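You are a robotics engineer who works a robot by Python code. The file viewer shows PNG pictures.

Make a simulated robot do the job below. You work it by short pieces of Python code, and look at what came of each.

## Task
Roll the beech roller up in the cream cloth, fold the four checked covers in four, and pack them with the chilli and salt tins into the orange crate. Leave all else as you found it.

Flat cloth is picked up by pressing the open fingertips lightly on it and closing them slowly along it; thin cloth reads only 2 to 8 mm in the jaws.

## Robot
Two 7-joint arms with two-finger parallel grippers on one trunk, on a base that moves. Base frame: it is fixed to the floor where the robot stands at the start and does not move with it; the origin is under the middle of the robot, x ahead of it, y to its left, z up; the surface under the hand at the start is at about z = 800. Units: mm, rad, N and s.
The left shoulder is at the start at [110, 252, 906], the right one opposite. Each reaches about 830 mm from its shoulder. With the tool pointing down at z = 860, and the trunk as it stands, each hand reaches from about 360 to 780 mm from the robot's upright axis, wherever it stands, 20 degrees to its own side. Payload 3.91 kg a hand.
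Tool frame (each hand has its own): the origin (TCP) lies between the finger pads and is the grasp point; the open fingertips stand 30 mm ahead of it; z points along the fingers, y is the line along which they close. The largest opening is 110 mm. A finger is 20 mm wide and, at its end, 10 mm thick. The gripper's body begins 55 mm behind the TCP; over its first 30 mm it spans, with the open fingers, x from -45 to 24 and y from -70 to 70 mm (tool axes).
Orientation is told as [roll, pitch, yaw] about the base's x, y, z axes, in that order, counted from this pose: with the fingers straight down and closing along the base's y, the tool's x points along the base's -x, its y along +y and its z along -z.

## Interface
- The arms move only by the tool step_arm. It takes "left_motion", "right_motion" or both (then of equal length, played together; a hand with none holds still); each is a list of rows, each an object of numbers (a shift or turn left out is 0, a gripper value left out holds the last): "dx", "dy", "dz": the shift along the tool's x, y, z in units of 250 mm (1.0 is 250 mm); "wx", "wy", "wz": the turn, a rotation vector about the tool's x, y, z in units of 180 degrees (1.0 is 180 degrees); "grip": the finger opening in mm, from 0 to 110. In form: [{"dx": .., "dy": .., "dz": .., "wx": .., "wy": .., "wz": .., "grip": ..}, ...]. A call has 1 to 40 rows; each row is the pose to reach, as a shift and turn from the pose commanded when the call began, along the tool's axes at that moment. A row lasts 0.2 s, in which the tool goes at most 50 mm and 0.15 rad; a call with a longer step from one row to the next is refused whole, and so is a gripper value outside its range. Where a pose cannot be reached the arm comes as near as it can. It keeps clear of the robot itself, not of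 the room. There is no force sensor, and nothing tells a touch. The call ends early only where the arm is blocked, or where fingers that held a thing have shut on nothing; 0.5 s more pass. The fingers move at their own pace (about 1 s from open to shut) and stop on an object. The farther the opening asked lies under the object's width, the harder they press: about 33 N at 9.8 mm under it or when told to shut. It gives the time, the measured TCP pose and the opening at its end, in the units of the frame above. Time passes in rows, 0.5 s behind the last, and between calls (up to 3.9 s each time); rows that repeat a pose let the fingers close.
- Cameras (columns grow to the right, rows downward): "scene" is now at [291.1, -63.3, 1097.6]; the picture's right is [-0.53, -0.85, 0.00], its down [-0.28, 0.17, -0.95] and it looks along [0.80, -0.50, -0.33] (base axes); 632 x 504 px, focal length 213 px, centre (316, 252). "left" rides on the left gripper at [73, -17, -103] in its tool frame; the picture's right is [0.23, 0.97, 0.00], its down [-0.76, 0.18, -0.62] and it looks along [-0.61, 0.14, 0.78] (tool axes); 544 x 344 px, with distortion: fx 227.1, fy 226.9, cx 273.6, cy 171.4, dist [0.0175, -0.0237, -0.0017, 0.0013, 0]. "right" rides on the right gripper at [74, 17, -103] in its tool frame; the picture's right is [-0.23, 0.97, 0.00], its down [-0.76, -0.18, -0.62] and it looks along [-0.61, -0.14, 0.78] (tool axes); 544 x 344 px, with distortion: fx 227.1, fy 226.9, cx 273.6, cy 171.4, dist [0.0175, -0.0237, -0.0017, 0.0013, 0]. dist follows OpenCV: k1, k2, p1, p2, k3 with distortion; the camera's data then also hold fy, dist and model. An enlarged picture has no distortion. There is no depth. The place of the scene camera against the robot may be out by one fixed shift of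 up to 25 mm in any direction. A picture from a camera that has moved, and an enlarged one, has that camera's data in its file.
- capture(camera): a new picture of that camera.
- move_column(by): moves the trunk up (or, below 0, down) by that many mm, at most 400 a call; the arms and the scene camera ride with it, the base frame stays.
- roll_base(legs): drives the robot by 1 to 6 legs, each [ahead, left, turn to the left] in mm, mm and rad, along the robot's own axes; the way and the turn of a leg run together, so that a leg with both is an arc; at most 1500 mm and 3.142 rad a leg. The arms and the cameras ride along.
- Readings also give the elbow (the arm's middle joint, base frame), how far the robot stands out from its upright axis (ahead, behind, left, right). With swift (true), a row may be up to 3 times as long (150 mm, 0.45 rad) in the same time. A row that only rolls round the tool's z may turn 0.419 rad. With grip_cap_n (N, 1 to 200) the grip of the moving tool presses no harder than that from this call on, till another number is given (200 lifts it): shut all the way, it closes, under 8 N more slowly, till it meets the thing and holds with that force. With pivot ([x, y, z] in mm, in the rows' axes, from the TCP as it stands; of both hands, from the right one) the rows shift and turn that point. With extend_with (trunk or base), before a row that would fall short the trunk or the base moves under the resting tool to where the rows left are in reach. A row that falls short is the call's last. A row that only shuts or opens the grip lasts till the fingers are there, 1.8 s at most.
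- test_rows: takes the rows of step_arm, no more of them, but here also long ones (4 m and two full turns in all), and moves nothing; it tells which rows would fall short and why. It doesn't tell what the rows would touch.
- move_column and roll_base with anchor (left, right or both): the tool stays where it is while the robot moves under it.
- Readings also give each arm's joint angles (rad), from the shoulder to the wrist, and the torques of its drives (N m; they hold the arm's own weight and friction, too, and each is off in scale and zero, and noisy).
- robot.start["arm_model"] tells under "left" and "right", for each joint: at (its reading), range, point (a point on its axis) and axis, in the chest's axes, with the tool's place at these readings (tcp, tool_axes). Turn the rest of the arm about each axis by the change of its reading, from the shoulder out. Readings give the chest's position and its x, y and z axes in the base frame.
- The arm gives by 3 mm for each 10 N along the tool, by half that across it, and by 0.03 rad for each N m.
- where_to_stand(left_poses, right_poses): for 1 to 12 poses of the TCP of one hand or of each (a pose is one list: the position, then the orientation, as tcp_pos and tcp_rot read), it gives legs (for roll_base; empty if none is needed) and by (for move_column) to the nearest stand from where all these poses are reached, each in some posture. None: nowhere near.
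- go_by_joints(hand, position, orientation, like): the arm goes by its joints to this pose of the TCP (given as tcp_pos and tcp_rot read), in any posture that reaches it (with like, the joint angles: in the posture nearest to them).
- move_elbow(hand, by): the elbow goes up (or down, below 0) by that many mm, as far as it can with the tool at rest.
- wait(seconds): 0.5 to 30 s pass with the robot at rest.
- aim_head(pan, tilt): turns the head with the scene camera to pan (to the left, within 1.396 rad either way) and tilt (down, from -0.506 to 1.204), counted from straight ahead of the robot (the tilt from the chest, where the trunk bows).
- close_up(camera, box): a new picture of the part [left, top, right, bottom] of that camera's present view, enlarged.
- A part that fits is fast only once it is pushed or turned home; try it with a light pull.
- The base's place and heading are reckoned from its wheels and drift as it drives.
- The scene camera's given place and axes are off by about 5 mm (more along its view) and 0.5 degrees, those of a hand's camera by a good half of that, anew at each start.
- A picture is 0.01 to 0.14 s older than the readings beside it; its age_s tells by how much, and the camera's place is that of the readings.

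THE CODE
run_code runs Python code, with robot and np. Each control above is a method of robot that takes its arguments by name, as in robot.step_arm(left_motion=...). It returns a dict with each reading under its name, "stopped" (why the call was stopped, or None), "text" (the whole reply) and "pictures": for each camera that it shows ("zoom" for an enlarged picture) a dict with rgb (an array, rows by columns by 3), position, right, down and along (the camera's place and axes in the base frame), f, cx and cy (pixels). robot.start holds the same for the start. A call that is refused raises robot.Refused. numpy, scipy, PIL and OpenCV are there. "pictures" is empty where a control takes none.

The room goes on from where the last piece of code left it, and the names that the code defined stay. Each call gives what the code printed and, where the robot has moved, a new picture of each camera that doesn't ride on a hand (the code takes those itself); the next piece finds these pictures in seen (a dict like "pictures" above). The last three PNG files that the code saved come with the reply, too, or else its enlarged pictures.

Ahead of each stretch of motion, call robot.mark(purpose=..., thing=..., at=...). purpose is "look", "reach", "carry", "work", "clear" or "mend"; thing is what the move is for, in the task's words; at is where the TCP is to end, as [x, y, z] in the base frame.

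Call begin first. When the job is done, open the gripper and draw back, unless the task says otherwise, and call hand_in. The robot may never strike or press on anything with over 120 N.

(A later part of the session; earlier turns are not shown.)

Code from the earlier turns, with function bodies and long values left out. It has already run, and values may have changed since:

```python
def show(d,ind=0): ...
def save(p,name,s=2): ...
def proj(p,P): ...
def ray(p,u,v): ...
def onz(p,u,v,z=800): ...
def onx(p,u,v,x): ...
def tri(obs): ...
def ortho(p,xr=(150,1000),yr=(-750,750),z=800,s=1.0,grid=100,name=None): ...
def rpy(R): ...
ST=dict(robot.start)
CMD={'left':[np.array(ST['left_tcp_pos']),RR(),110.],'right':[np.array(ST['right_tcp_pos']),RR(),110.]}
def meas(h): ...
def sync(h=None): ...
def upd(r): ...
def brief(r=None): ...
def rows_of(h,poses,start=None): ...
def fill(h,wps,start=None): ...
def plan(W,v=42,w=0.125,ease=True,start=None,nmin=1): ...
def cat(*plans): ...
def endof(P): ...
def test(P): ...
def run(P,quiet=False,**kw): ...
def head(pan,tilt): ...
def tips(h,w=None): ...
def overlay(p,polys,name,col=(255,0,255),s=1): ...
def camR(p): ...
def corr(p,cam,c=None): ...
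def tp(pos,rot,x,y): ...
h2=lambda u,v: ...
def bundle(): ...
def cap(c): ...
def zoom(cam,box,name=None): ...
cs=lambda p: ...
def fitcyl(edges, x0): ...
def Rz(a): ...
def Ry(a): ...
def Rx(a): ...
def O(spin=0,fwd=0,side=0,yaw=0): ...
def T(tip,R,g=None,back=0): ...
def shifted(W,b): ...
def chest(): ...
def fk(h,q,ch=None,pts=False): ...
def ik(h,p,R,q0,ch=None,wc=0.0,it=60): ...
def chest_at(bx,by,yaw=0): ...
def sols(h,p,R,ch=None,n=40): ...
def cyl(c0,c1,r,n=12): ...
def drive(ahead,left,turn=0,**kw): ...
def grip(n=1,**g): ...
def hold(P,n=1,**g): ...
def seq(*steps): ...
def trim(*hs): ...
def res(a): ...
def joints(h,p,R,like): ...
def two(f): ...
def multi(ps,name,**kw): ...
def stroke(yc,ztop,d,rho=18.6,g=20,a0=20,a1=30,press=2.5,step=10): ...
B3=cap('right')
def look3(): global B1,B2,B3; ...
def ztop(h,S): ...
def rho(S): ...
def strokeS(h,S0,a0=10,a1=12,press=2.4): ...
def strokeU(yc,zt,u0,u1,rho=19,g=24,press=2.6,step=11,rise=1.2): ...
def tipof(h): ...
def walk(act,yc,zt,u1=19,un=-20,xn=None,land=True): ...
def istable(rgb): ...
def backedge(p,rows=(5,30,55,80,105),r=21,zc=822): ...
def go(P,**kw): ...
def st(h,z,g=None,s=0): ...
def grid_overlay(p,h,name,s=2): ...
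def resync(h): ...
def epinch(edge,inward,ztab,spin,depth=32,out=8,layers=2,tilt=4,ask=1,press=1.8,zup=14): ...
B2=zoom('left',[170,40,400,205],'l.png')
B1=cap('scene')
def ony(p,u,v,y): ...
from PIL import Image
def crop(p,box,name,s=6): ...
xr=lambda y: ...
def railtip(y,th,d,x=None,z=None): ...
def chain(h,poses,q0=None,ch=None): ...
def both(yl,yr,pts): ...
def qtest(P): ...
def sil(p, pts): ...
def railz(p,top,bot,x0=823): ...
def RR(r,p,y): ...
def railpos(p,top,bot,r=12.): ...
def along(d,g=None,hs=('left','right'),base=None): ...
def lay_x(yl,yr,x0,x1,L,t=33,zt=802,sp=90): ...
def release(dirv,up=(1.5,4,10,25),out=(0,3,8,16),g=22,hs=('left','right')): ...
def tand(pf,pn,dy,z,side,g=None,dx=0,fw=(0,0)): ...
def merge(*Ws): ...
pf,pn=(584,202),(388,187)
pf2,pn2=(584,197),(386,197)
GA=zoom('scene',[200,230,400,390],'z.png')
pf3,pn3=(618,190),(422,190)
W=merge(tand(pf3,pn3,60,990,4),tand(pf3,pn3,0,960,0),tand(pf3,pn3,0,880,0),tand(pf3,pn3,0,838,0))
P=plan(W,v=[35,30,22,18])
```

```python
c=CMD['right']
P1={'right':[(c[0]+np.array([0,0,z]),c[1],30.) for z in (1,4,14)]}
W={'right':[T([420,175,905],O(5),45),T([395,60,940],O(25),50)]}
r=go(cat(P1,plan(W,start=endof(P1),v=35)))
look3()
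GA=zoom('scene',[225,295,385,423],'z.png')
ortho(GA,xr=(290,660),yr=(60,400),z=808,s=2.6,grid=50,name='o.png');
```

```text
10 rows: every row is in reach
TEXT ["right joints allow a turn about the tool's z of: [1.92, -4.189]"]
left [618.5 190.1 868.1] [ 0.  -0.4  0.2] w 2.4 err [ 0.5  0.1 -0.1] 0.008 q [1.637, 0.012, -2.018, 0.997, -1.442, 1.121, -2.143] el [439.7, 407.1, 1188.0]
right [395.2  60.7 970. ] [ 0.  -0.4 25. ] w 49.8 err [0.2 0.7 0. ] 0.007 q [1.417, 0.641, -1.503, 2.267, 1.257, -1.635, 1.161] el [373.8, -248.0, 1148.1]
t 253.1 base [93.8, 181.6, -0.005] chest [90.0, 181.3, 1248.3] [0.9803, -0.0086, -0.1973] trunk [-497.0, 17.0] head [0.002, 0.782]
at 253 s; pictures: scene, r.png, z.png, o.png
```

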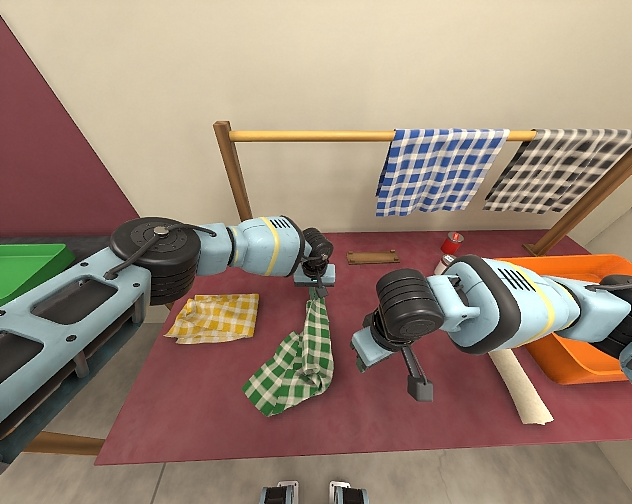

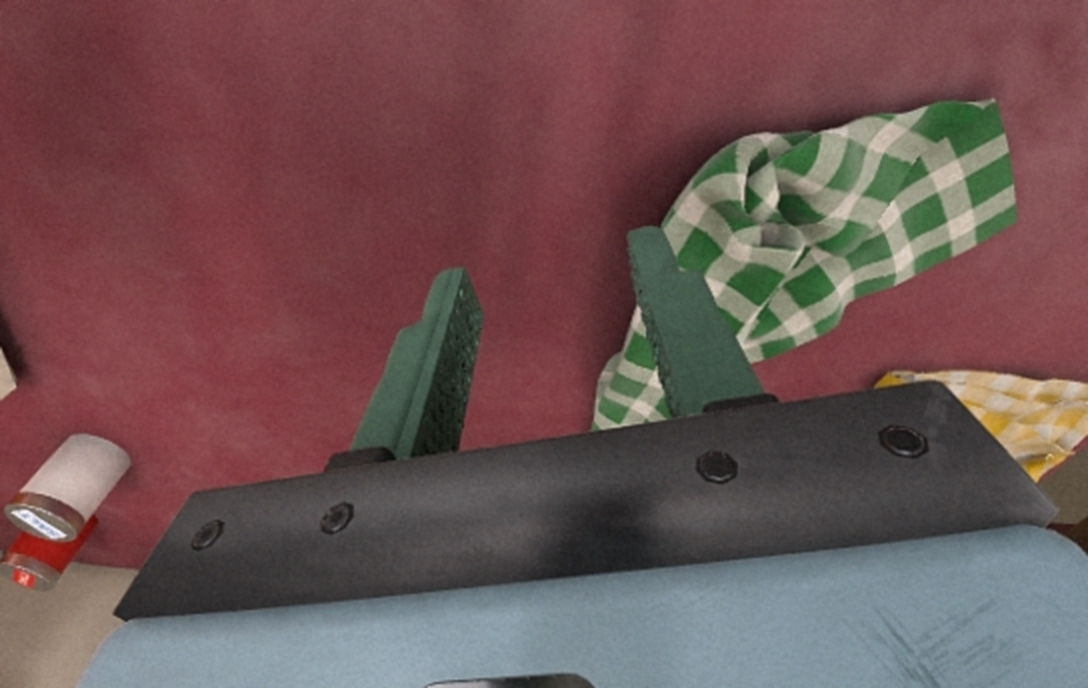

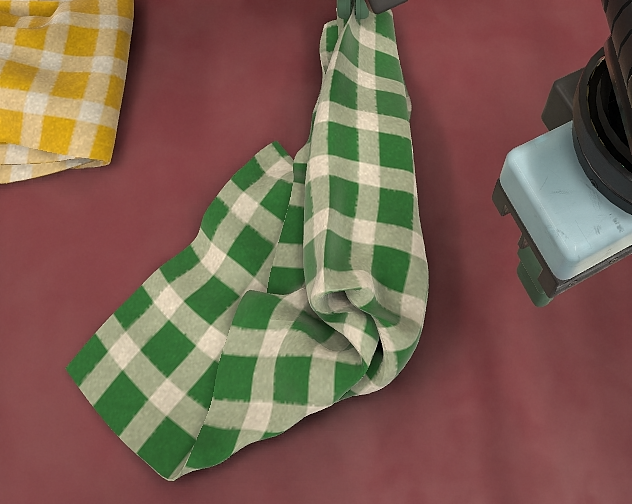

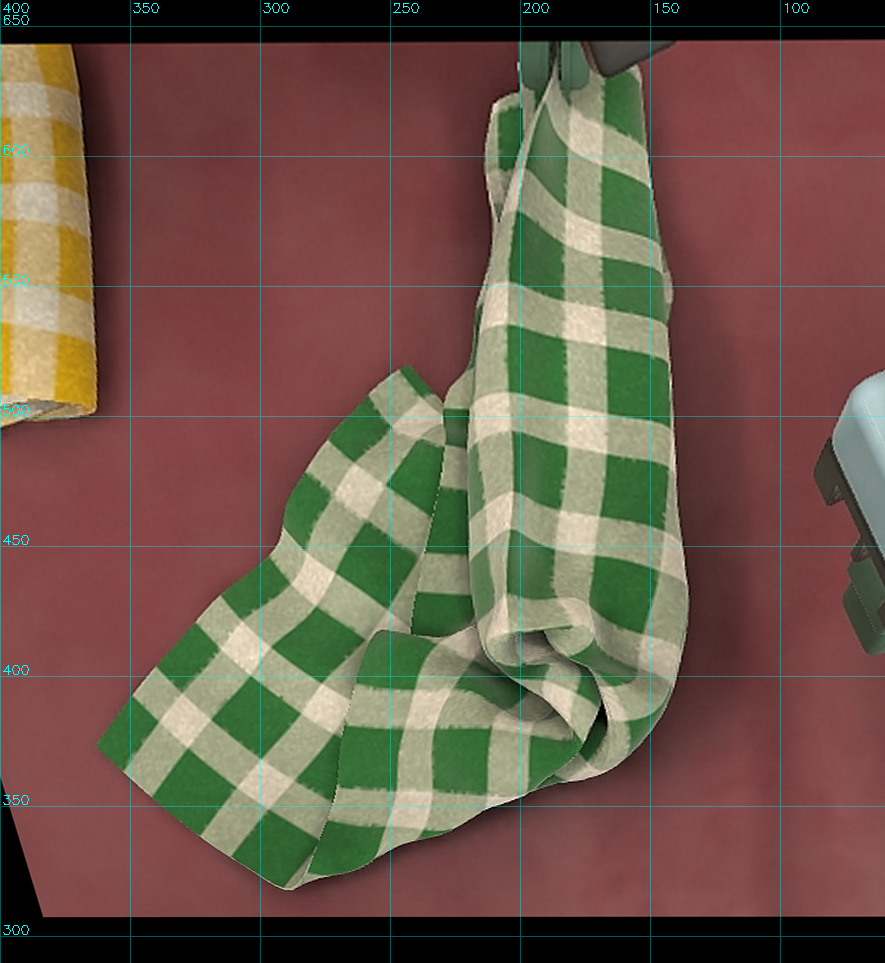

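```python
import dis
ap,cl=epinch((384,353),(-0.62,-0.785),803.0,143,layers=1)
for w in ap: print('ap',w[0].round(1),w[1][:,2].round(2),w[2])
for w in cl: print('cl',w[0].round(1),w[2])
c=CMD['left']
P1={'left':[(c[0]+np.array([0,0,z]),c[1],30.) for z in (1,4,14)]}
W={'left':[T([600,205,895],O(15),40),T([470,320,900],O(90),42),ap[0]]}
P=cat(P1,plan(W,start=endof(P1),v=40,w=0.14))
print(qtest(P),len(P['left']))
```

```text
ap [377.9 345.2 845.1] [-0.  -0.1 -1. ] 40
ap [377.9 345.2 831.1] [-0.  -0.1 -1. ] 40
cl [375.8 342.6 831.4] 40.0
cl [373.7 339.9 831.6] 33.25
cl [371.6 337.3 831.8] 26.5
cl [369.5 334.6 832.1] 19.75
cl [369.5 334.6 832.1] 13.0
cl [367.6 332.3 833.1] 1
cl [367.  331.5 833.6] 1
cl [367.  331.5 833.6] 1
every row is in reach 22
at 253 s; pictures: scene
```

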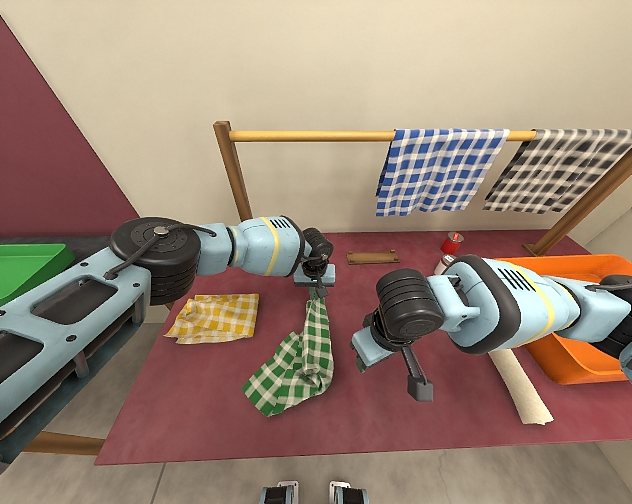

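```python
robot.mark(purpose='mend',thing='green checked cover',at=[378,345,831])
r=go(P)
look3()
overlay(B2,[[[384,353,804],[384-0.62*32,353-0.785*32,804]],[[384-7.8,353+6.2,804],[384+7.8,353-6.2,804]]],'l.png',s=2)
```

```text
22 rows: every row is in reach
TEXT ["left joints allow a turn about the tool's z of: [4.189, -2.269]"]
left [378.5 345.1 844.8] [  4.1   0.1 143.2] w 41.6 err [ 0.6 -0.1 -0.3] 0.005 q [1.628, 0.689, -2.169, 2.164, -2.051, 1.028, 0.986] el [381.1, 622.9, 1190.0]
right [394.9  60.5 970.3] [ 0.  -0.3 24.9] w 49.8 err [-0.1  0.5  0.3] 0.006 q [1.417, 0.639, -1.503, 2.267, 1.257, -1.637, 1.162] el [373.8, -248.0, 1148.1]
t 258.4 base [93.8, 181.6, -0.005] chest [89.9, 181.4, 1248.4] [0.9804, -0.0086, -0.1968] trunk [-497.0, 17.0] head [0.002, 0.782]
at 258 s; pictures: scene, r.png, l.png
```

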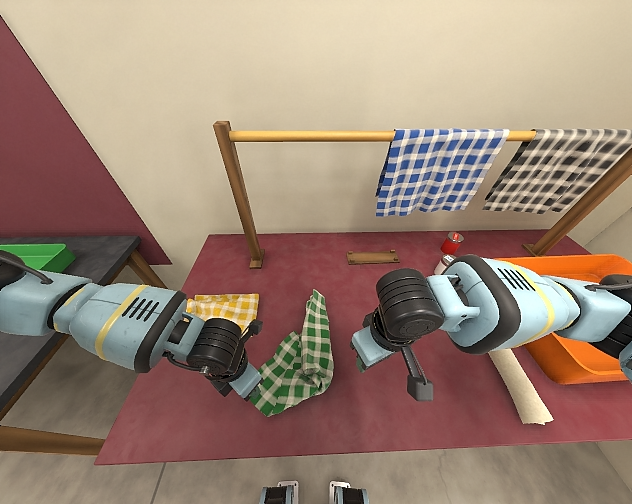

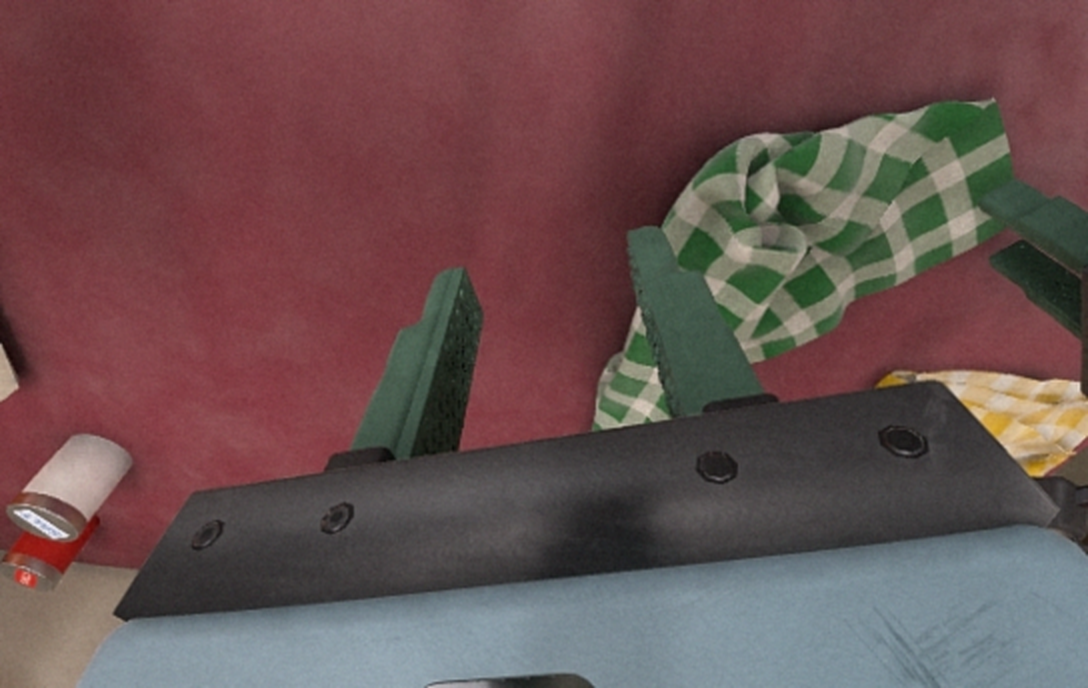

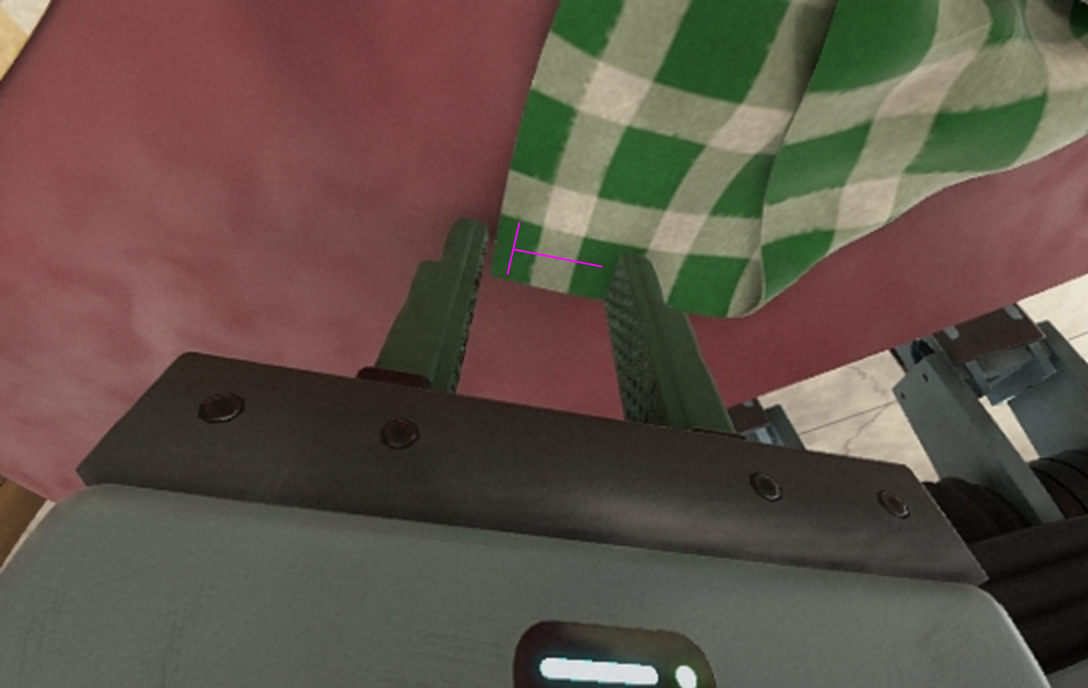

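```python
trim('left')
ap,cl=epinch((390,356),(-0.62,-0.785),802.6,143,layers=1,depth=27)
P=cat(plan({'left':[ap[1]]},v=6),{'left':cl})
r=go(P)
W={'left':[T([385,335,850],O(138,0)),T([450,300,1020],O(110,10)),T([530,270,1225],O(90,30))]}
if 1.2<ST['left_gripper_width']<6:
    r=go(plan(W,v=[20,38,38]))
look3()
GA=zoom('scene',[190,150,440,410],'z.png')
```

```text
11 rows: every row is in reach
TEXT ["left joints allow a turn about the tool's z of: [4.189, -2.269]"]
left [376.5 337.9 835. ] [  4.    0.4 143.1] w 3.2 err [ 0.4 -0.5  1.8] 0.009 q [1.593, 0.665, -2.161, 2.143, -2.079, 1.028, 1.005] el [383.1, 616.0, 1180.0]
right [394.8  60.4 970.2] [ 0.  -0.3 24.9] w 49.8 err [-0.2  0.4  0.2] 0.006 q [1.417, 0.639, -1.503, 2.265, 1.257, -1.637, 1.162] el [373.8, -248.0, 1148.1]
t 260.8 base [93.8, 181.6, -0.005] chest [89.7, 181.1, 1248.5] [0.9805, -0.0086, -0.1964] trunk [-497.0, 17.0] head [0.002, 0.782]
14 rows: every row is in reach
TEXT ["left joints allow a turn about the tool's z of: [2.793, -2.967]"]
left [ 513.2  270.2 1251.6] [-30.2   0.1  90.4] w 1.8 err [-1.8  0.2  0.6] 0.008 q [2.409, 0.527, -1.724, 2.039, -1.524, 1.447, -0.056] el [357.1, 571.9, 1422.9]
right [394.8  60.4 970. ] [ 0.  -0.3 24.9] w 49.8 err [-0.2  0.4  0. ] 0.006 q [1.414, 0.639, -1.504, 2.264, 1.257, -1.635, 1.161] el [373.1, -247.9, 1149.0]
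t 264.1 base [93.8, 181.6, -0.005] chest [89.3, 181.2, 1249.0] [0.9809, -0.0086, -0.1941] trunk [-497.0, 17.0] head [0.002, 0.782]
at 266 s; pictures: scene, l.png, r.png, z.png
```

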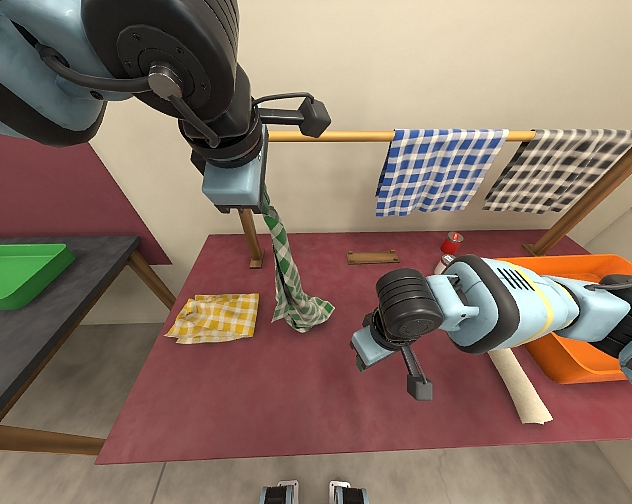

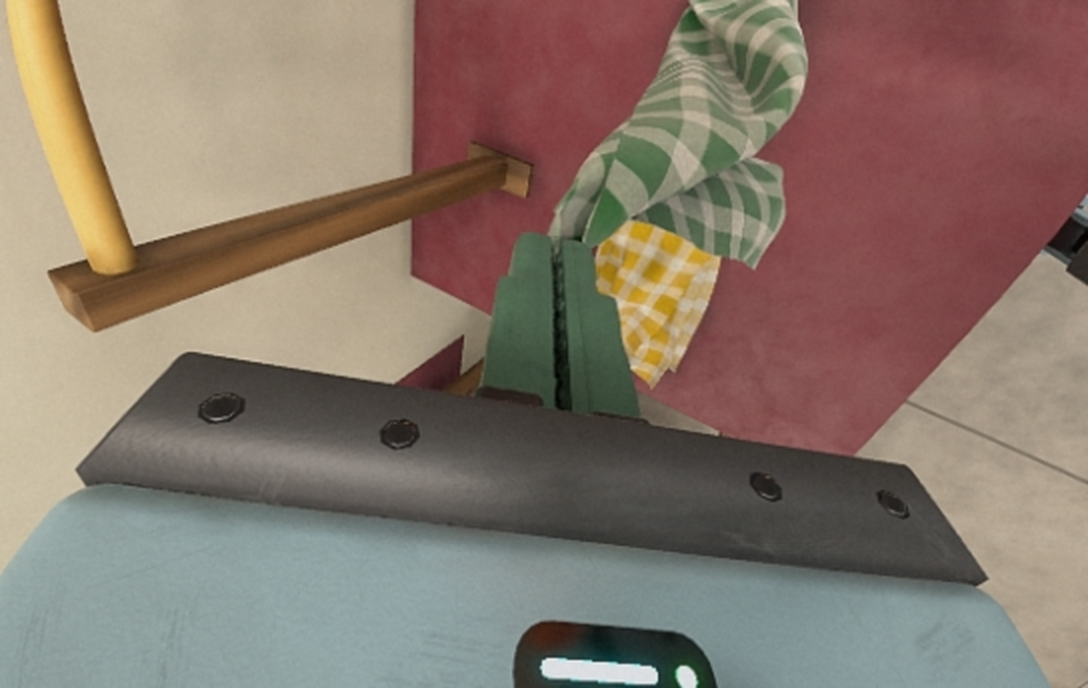

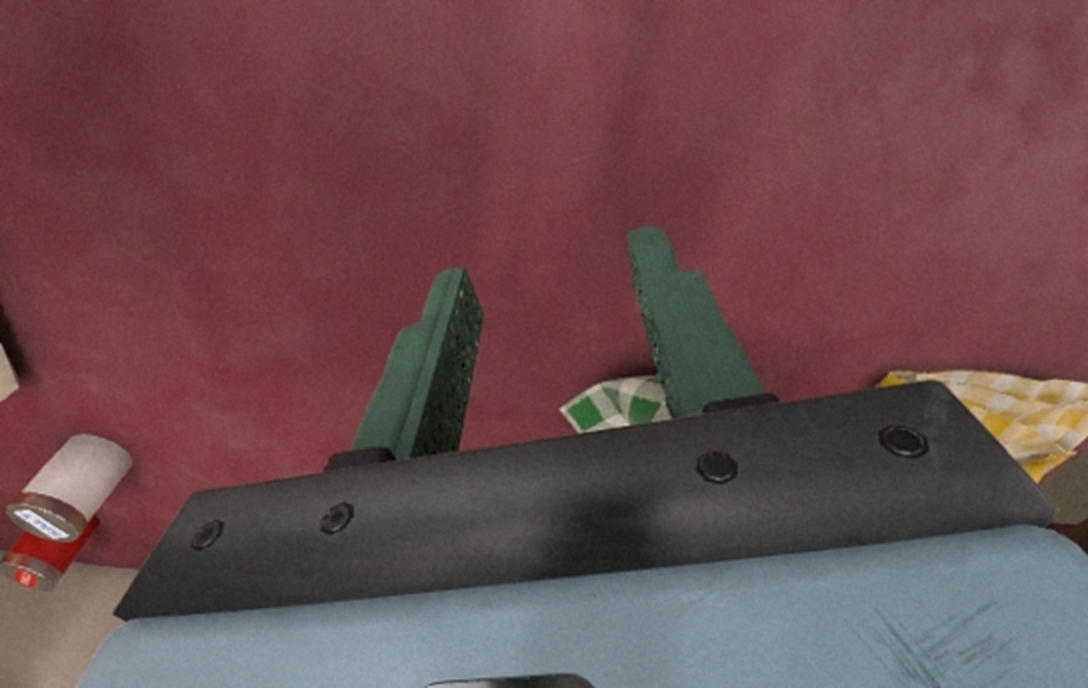

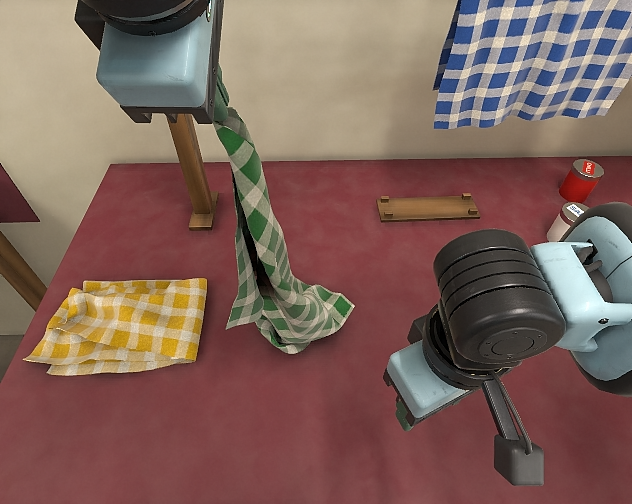

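```python
GB=zoom('scene',[258,270,348,342],'z.png')
GC=zoom('left',[290,40,430,150],'z2.png')
c3,e=tri([(GA,226,329),(B2,*h2(752,267))]); print(c3,e,np.linalg.norm(c3-tipof('left')))
print(tri([(GA,354,306),(B3,*h2(560,409))]))
```

```text
[464.5 305.  992.2] [22.4, 22.4] 244.3325110700615
(array([605.7, 118.1, 792.3]), [2.0, 2.0])
at 269 s; pictures: z.png, z2.png
```

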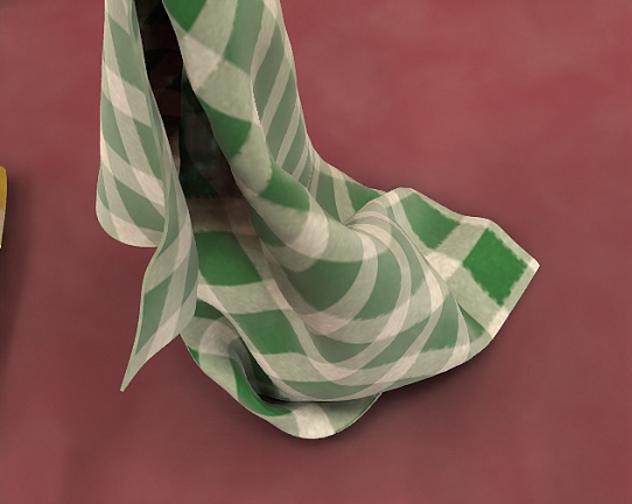

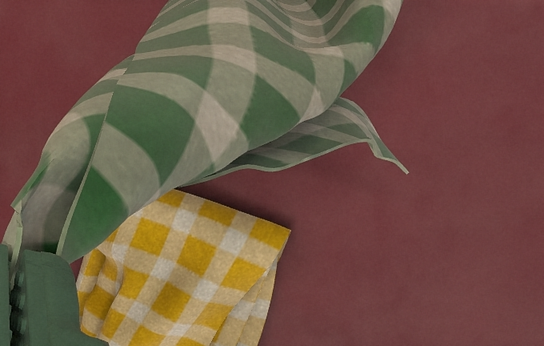

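```python
GA=zoom('scene',[225,190,375,350],'z.png')
GC=zoom('left',[250,0,450,170],'z2.png')
GB=zoom('scene',[258,270,348,342],'z3.png')
```

```text
at 269 s; pictures: z.png, z2.png, z3.png
```

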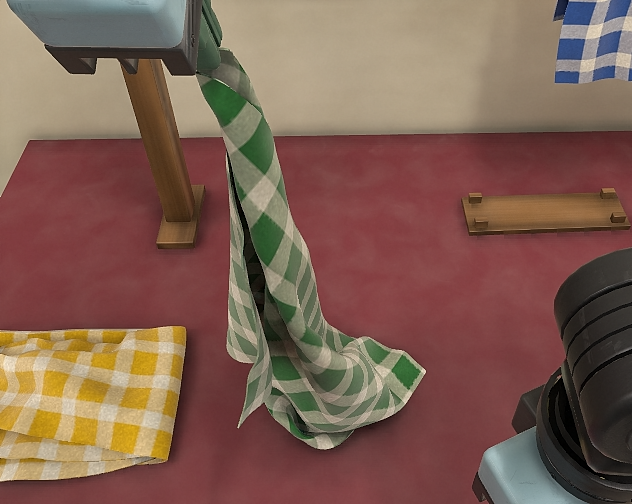

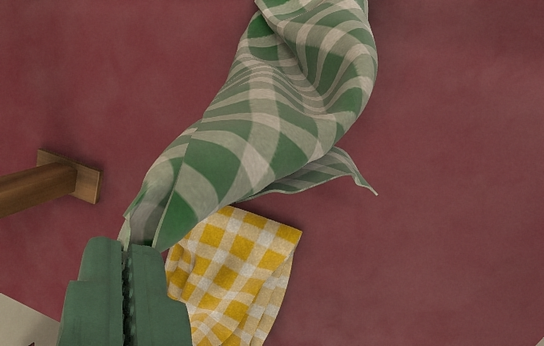

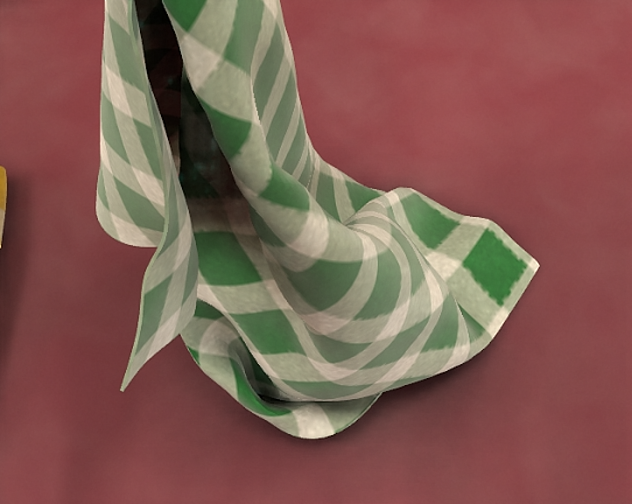

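```python
c3,e=tri([(GB,122,391),(GC,377,194)]); print(c3,e,np.linalg.norm(c3-tipof('left')))
for a_,b_ in [((143,285),(356,182)),((150,262),(350,175)),((180,333),(349,154)),((196,290),(337,148)),((100,228),(280,194)),((104,232),(262,196))]:
    print(a_,b_,tri([(GB,*a_),(GC,*b_)]))
print(tipof('left'))
```

```text
[461.5 274.2 953.3] [0.0, 0.0] 280.2872177648515
(143, 285) (356, 182) (array([478.5, 265.1, 989.7]), [0.2, 0.2])
(150, 262) (350, 175) (array([484. , 262.3, 994.1]), [0.9, 0.9])
(180, 333) (349, 154) (array([492.8, 259.8, 933.1]), [1.0, 1.0])
(196, 290) (337, 148) (array([502. , 255.4, 946. ]), [0.4, 0.4])
(100, 228) (280, 194) (array([525.7, 295.5, 948.8]), [4.2, 4.2])
(104, 232) (262, 196) (array([541.4, 304.2, 923.2]), [8.8, 8.8])
[ 530.  270. 1225.]
at 269 s; pictures: none, as the robot has not moved
```

```python
W={'left':[T([575,265,1310],O(90,48)),T([610,255,1385],O(90,62))]}
r=go(plan(W,v=25))
r=robot.wait(seconds=2.5); upd(r)
look3()
GA=zoom('scene',[200,90,450,350],'z.png')
```

```text
8 rows: every row is in reach
TEXT ["left joints allow a turn about the tool's z of: [2.967, -3.491]"]
left [ 581.6  255.2 1399.7] [-62.2   0.2  90.2] w 1.8 err [-1.9  0.2  0.6] 0.006 q [2.571, 0.459, -1.728, 1.878, -1.901, 1.396, -0.093] el [331.0, 552.0, 1467.0]
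right [394.9  60.5 970. ] [ 0.  -0.3 24.9] w 49.8 err [-0.1  0.5  0. ] 0.006 q [1.412, 0.639, -1.506, 2.262, 1.255, -1.634, 1.161] el [373.1, -247.9, 1149.0]
t 270.8 base [93.8, 181.6, -0.005] chest [88.9, 181.1, 1249.4] [0.9813, -0.0086, -0.1924] trunk [-497.0, 17.0] head [0.002, 0.782]
at 275 s; pictures: scene, l.png, r.png, z.png
```

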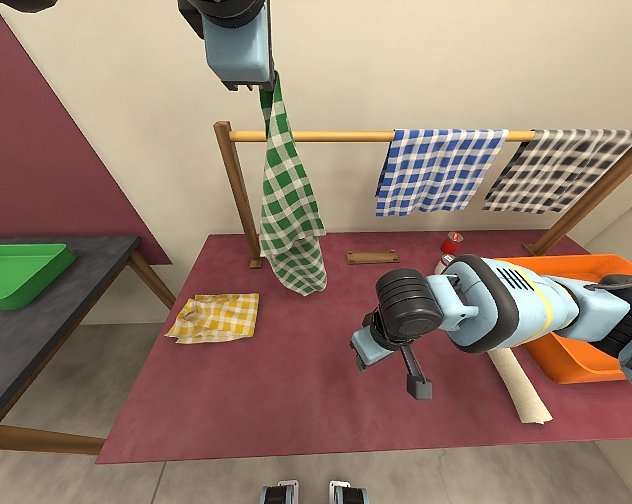

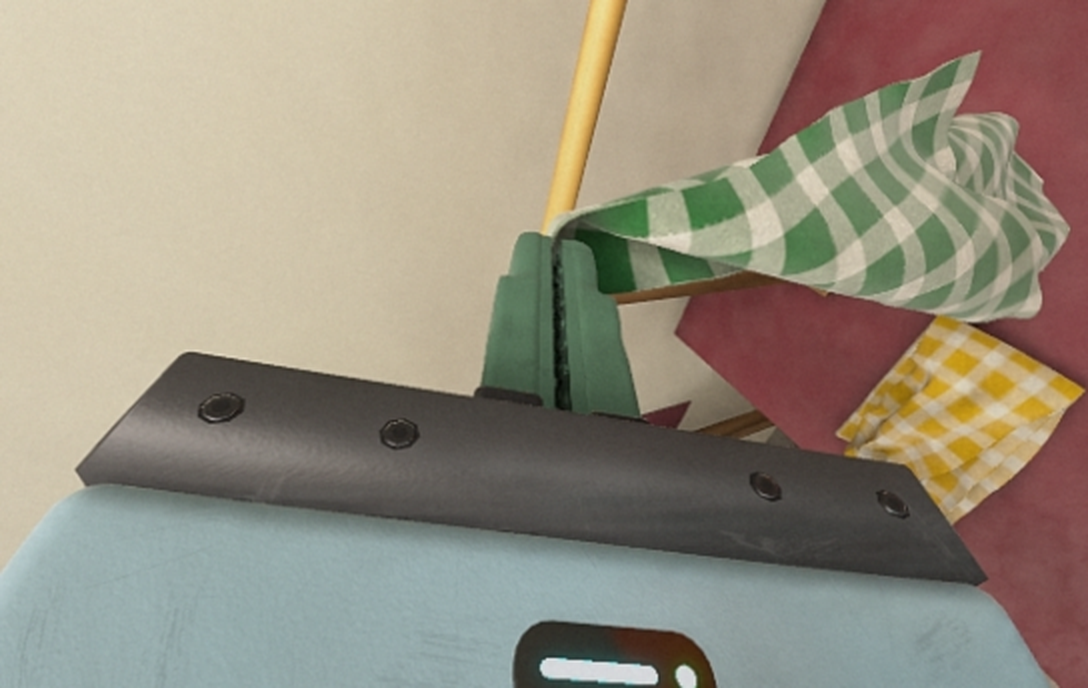

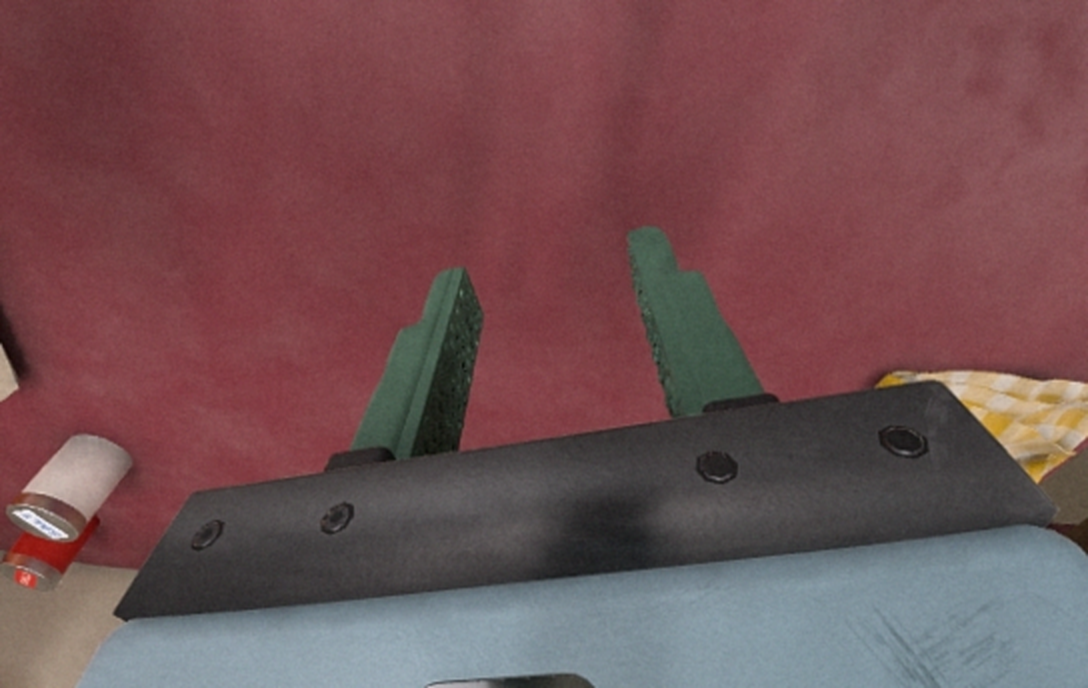

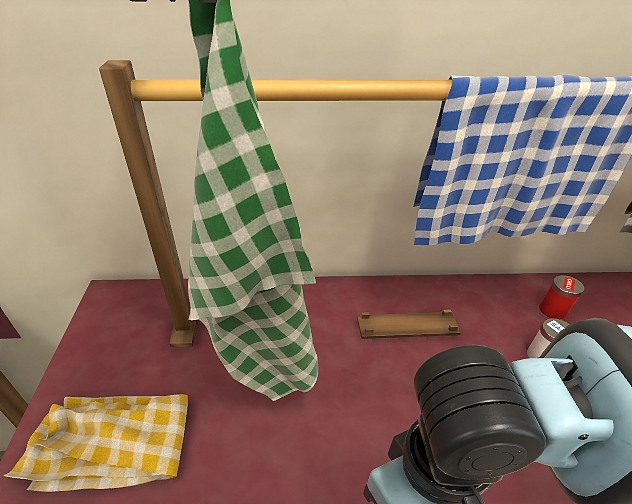

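```python
GB=zoom('scene',[270,180,350,244],'z.png')
GC=zoom('left',[420,10,544,100],'z2.png')
```

```text
at 279 s; pictures: z.png, z2.png
```

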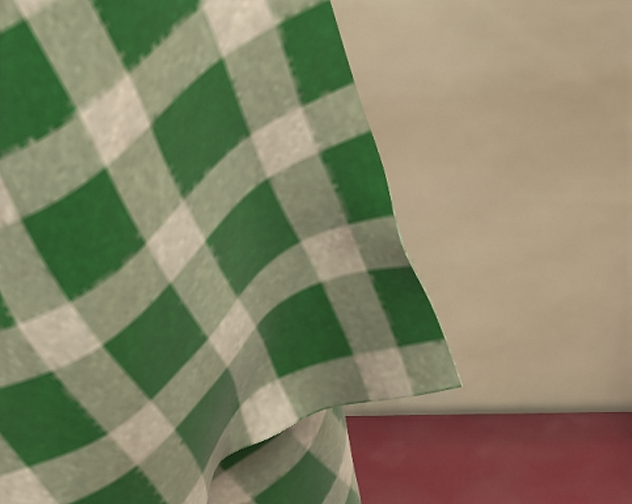

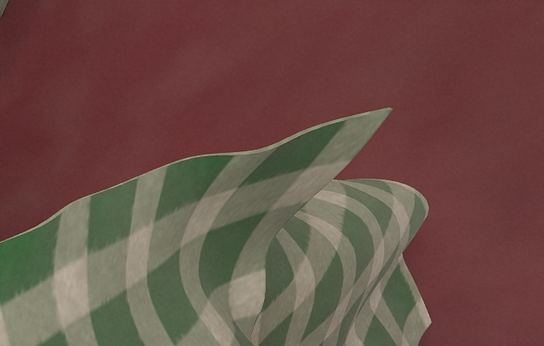

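```python
pts=[]
for a_,b_ in [((462,386),(392,109)),((443,340),(352,118)),((410,267),(277,146)),((394,215),(232,154)),((372,131),(163,165)),((362,400),(335,178)),((408,394),(352,160)),((352,353),(305,178)),((320,152),(157,205))]:
    p_,e=tri([(GB,*a_),(GC,*b_)]); pts.append(p_); print(a_,p_.round(1),e)
print(np.linalg.norm(pts[0]-tipof('left')))
```

```text
(462, 386) [ 619.7  156.  1107. ] [1.7, 1.7]
(443, 340) [ 622.   161.5 1121.7] [1.2, 1.2]
(410, 267) [ 626.3  172.2 1143.7] [1.9, 1.9]
(394, 215) [ 629.7  177.  1158.4] [1.9, 1.9]
(372, 131) [ 634.5  183.6 1181.3] [2.3, 2.3]
(362, 400) [ 622.6  180.1 1099.3] [3.3, 3.3]
(408, 394) [ 620.9  170.7 1103. ] [0.8, 0.8]
(352, 353) [ 624.4  182.8 1115.3] [3.6, 3.6]
(320, 152) [ 631.5  195.3 1176.6] [0.1, 0.1]
295.3113909814446
at 279 s; pictures: none, as the robot has not moved
```

```python
Rg=O(90,0,62); a=Rg[:,2]; print(Rg.round(2))
tg=np.array([624,181,1114.])
W={'right':[T([500,10,1060],O(60,0,25),50),T(tg-75*a,Rg,50)]}
P=plan(W,v=38)
W2={'right':[T(tg,Rg,50)]}
W3={'left':[T([560,290,1370],O(90,45)),T([420,335,1300],O(90,5))],'right':[T([580,90,1230],O(90,20,35),1),T([420,52,1300],O(90,5),1)]}
print(qtest(seq((W,dict(v=80,w=.3)),(W2,dict(v=80,w=.3)))))
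robot.mark(purpose='mend',thing='green checked cover',at=(tg-30*a).round().tolist())
r=go(P)
look3()
overlay(B3,[[pts[4],pts[0],pts[5]],[tg-[10,0,0],tg+[10,0,0]]],'r.png',s=2)
```

```text
[[-0.  -1.   0. ]
 [-0.5  0.   0.9]
 [-0.9  0.  -0.5]]
every row is in reach
14 rows: every row is in reach
TEXT ["right joints allow a turn about the tool's z of: [4.363, -2.094]"]
left [ 581.9  255.1 1399.6] [-62.1   0.2  90.2] w 1.8 err [-1.6  0.1  0.5] 0.005 q [2.574, 0.459, -1.726, 1.878, -1.899, 1.398, -0.094] el [331.0, 552.0, 1467.0]
right [ 623.8   89.7 1163.8] [ -0.1 -61.8  90.4] w 49.8 err [-0.2  1.4  0.5] 0.006 q [1.41, 0.606, -0.963, 1.457, 2.039, -1.194, -0.901] el [381.0, -242.0, 1159.8]
t 282.3 base [93.8, 181.6, -0.005] chest [89.7, 181.0, 1248.7] [0.9806, -0.0087, -0.1958] trunk [-497.0, 17.0] head [0.002, 0.782]
at 282 s; pictures: scene, l.png, r.png
```

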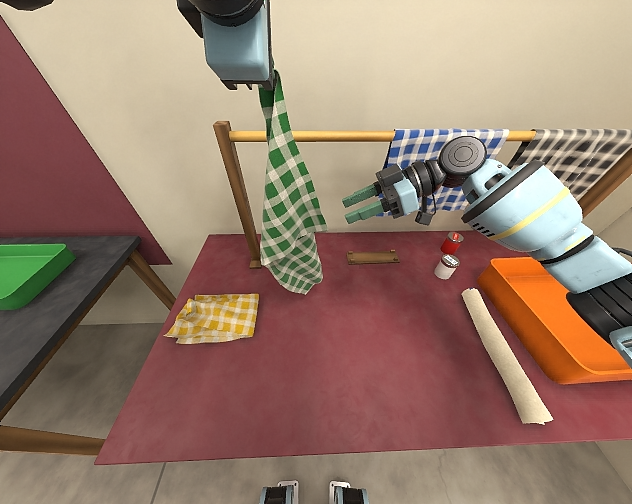

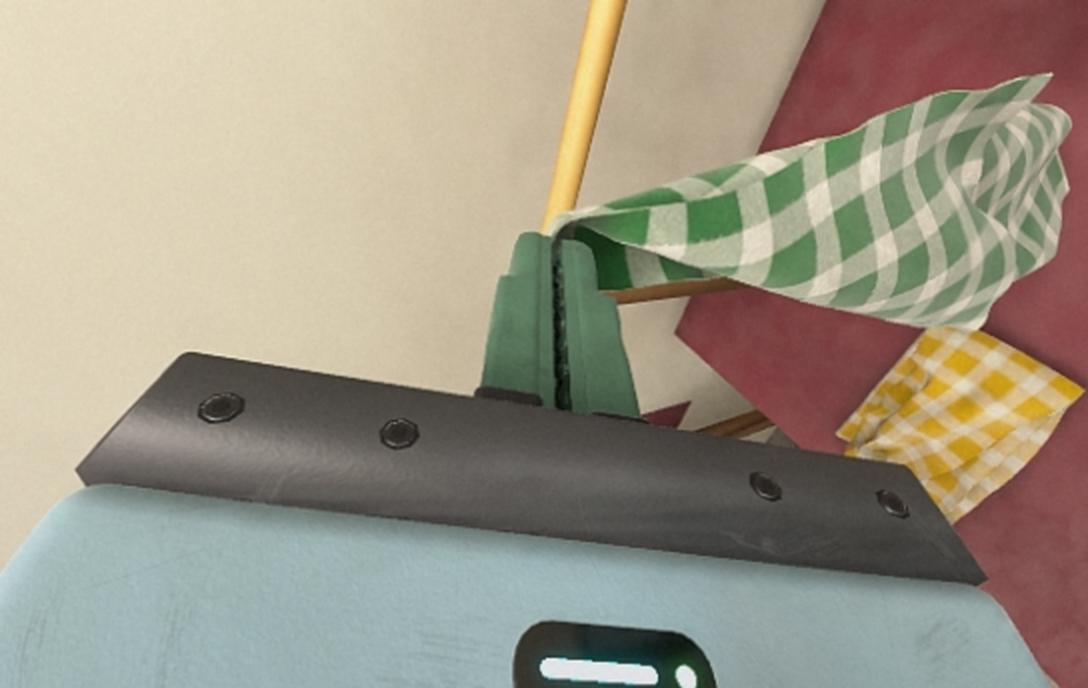

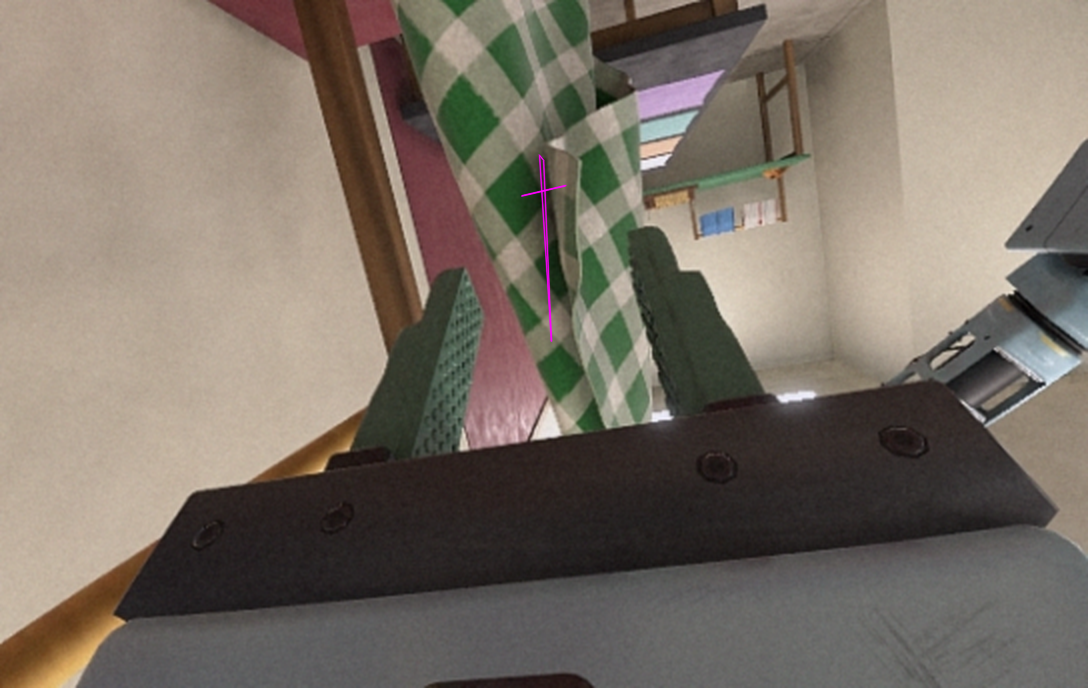

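```python
ims=[]
for i in range(6):
    p=cap('right'); ims.append(np.asarray(p['rgb'])[20:220,200:360])
    q=cap('scene'); ims.append(np.array(Image.fromarray(np.asarray(q['rgb'])[190:270,280:344].astype(np.uint8)).resize((160,200),Image.LANCZOS)))
Image.fromarray(np.vstack([np.hstack(ims[0::2]),np.hstack(ims[1::2])]).astype(np.uint8)).resize((1440,600),Image.LANCZOS).save('a.png')
```

```text
at 282 s; pictures: a.png
```

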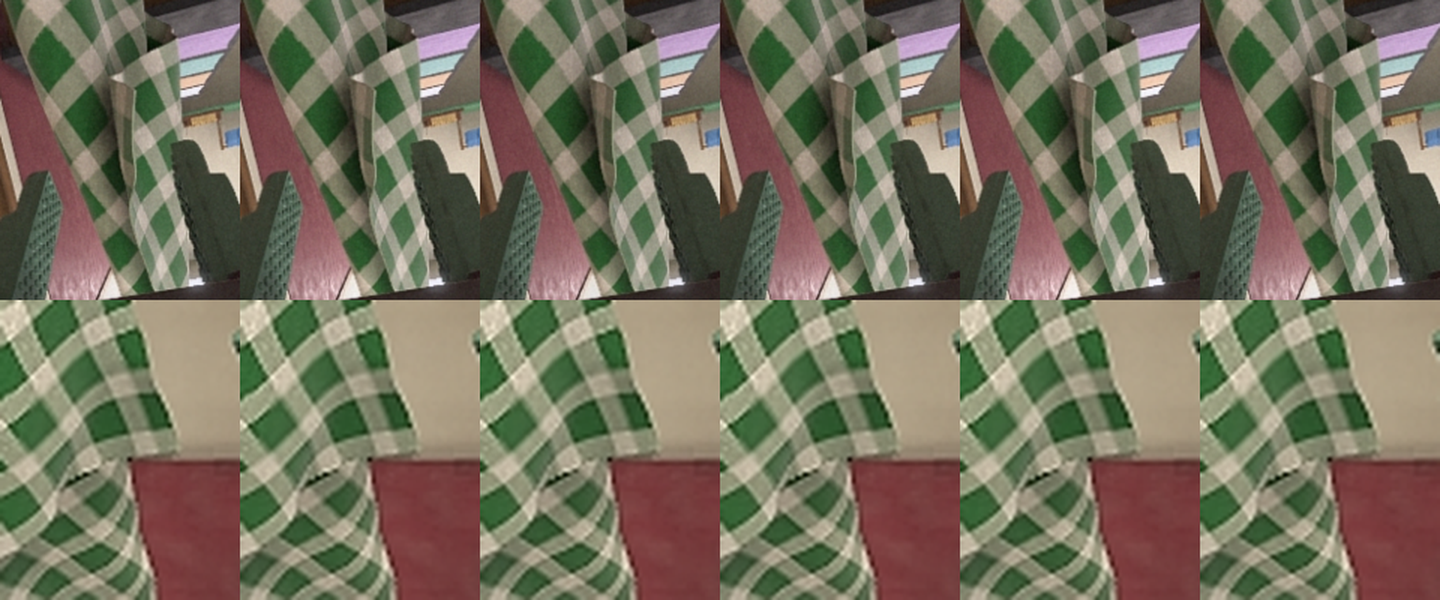

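```python
c3,e=tri([(p,200+(1333-1200)/1.5,20+88/1.5),(q,280+178/3.75,190+152/3.75)]); print(c3,e)
c3b,e=tri([(p,200+(1313-1200)/1.5,20+77/1.5),(q,280+100/3.75,190+155/3.75)]); print(c3b,e)
```

```text
[ 607.5  157.2 1110.2] [1.6, 1.6]
[ 620.3  204.1 1093.7] [4.4, 4.4]
at 282 s; pictures: none, as the robot has not moved
```

```python
tg=np.array([612,182,1116.])
P=seq(({'right':[T(tg-30*a,Rg,44),T(tg,Rg,40)]},dict(v=[25,15])),('g',{'right':0},1))
r=go(P,grip_cap_n=20)
look3()
```

```text
6 rows: every row is in reach
TEXT ["right joints allow a turn about the tool's z of: [4.363, -2.094]"]
left [ 582.   255.3 1399.6] [-62.1   0.2  90.2] w 1.8 err [-1.5  0.3  0.5] 0.005 q [2.574, 0.459, -1.724, 1.878, -1.899, 1.398, -0.094] el [331.8, 552.1, 1466.0]
right [ 612.2  156.9 1130.2] [ -0.1 -61.7  90.3] w 2.0 err [0.2 1.4 0.1] 0.007 q [1.381, 0.506, -1.04, 1.497, 1.941, -1.059, -0.834] el [393.0, -212.0, 1144.0]
t 285.2 base [93.8, 181.6, -0.005] chest [89.8, 181.0, 1248.6] [0.9805, -0.0086, -0.1964] trunk [-497.0, 17.0] head [0.002, 0.782]
at 286 s; pictures: scene, l.png, r.png
```

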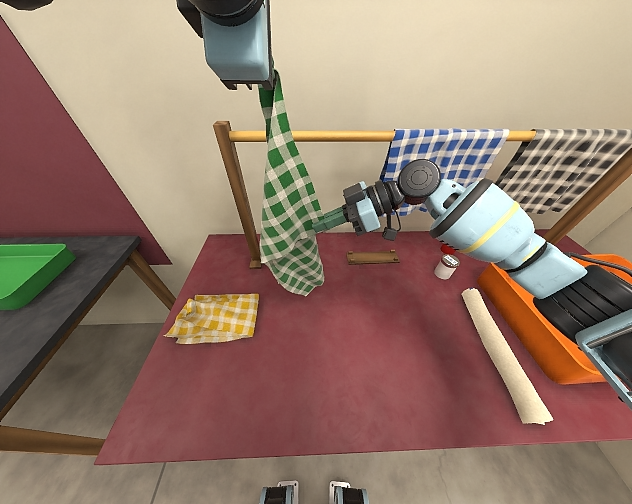

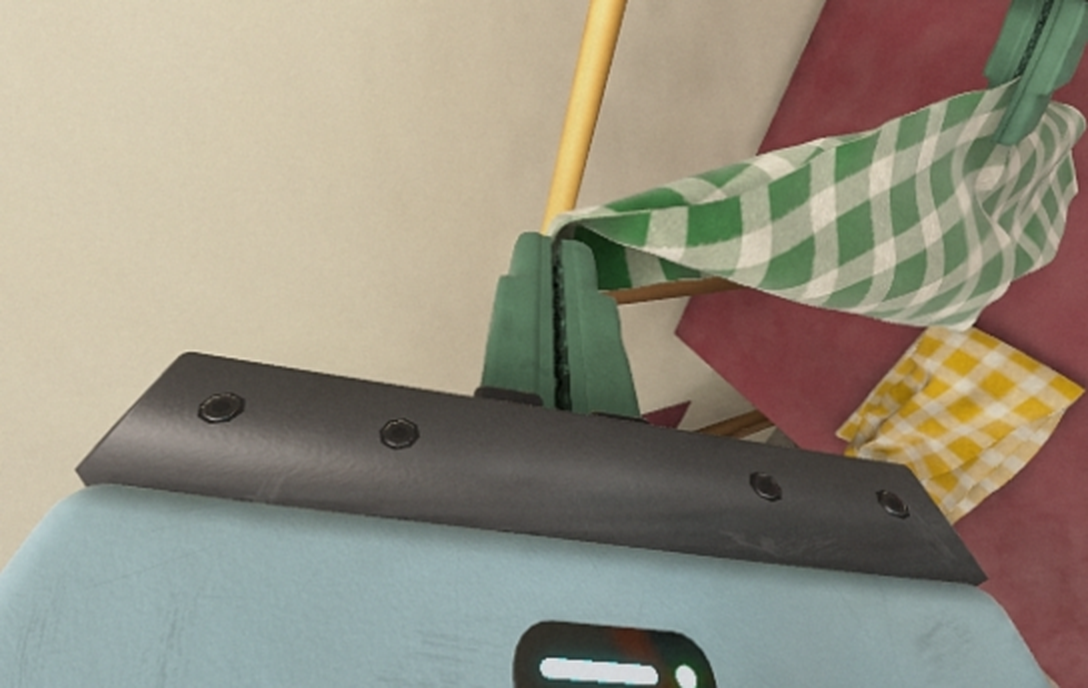

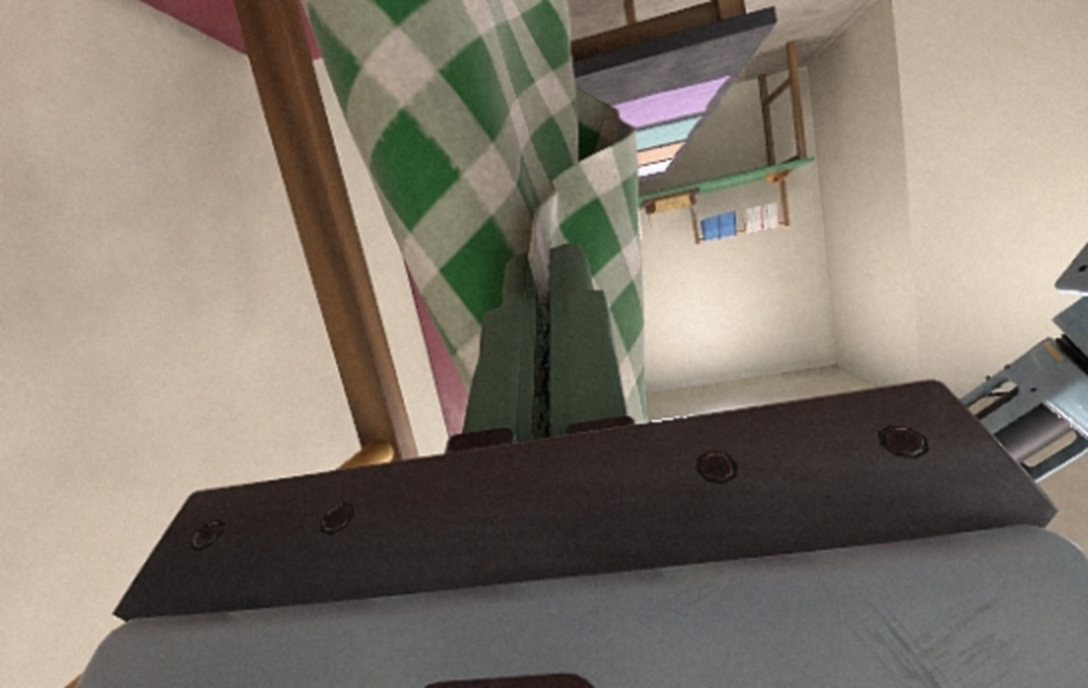

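```python
def spread_path(cs):
    L=[];R_=[]
    for (x,y,z,ang,fl,fr,sr,d) in cs:
        u=np.array([0,np.cos(np.radians(ang)),np.sin(np.radians(ang))])*d/2
        L.append(T(np.array([x,y,z])+u,O(90,fl))); R_.append(T(np.array([x,y,z])-u,O(90,fr,sr)))
    return {'left':L,'right':R_}
for xs,f in [(350,0),(350,12),(375,0),(375,15),(400,10)]:
    Ws=spread_path([(580,205,1275,48,50,10,40,274),(500,190,1295,20,30,15,15,274),(xs,185,1285,0,f,f,0,277)])
    Wz=both(323.5,46.5,[(xs+45,1232,f),(xs+130,1150,10),(xs+250,1010,15),(xs+200,940,25),(xs+35,815,33)])
    print(xs,f,qtest(seq((Ws,dict(v=90,w=.3)),(Wz,dict(v=90,w=.3)))))
```

```text
350 0 every row is in reach
350 12 left hand would fall short: row 10, 11 (row 10: the arm would meet the robot's body; short by 27.0 mm and 0.052 rad; another posture of the arm reaches the last pose; with extend_with the robot looks for a place from which the rows are in reach)
right hand would fall short: row 11 (row 11: the arm would meet the robot's body; sh
375 0 every row is in reach
375 15 every row is in reach
400 10 every row is in reach
at 286 s; pictures: scene
```

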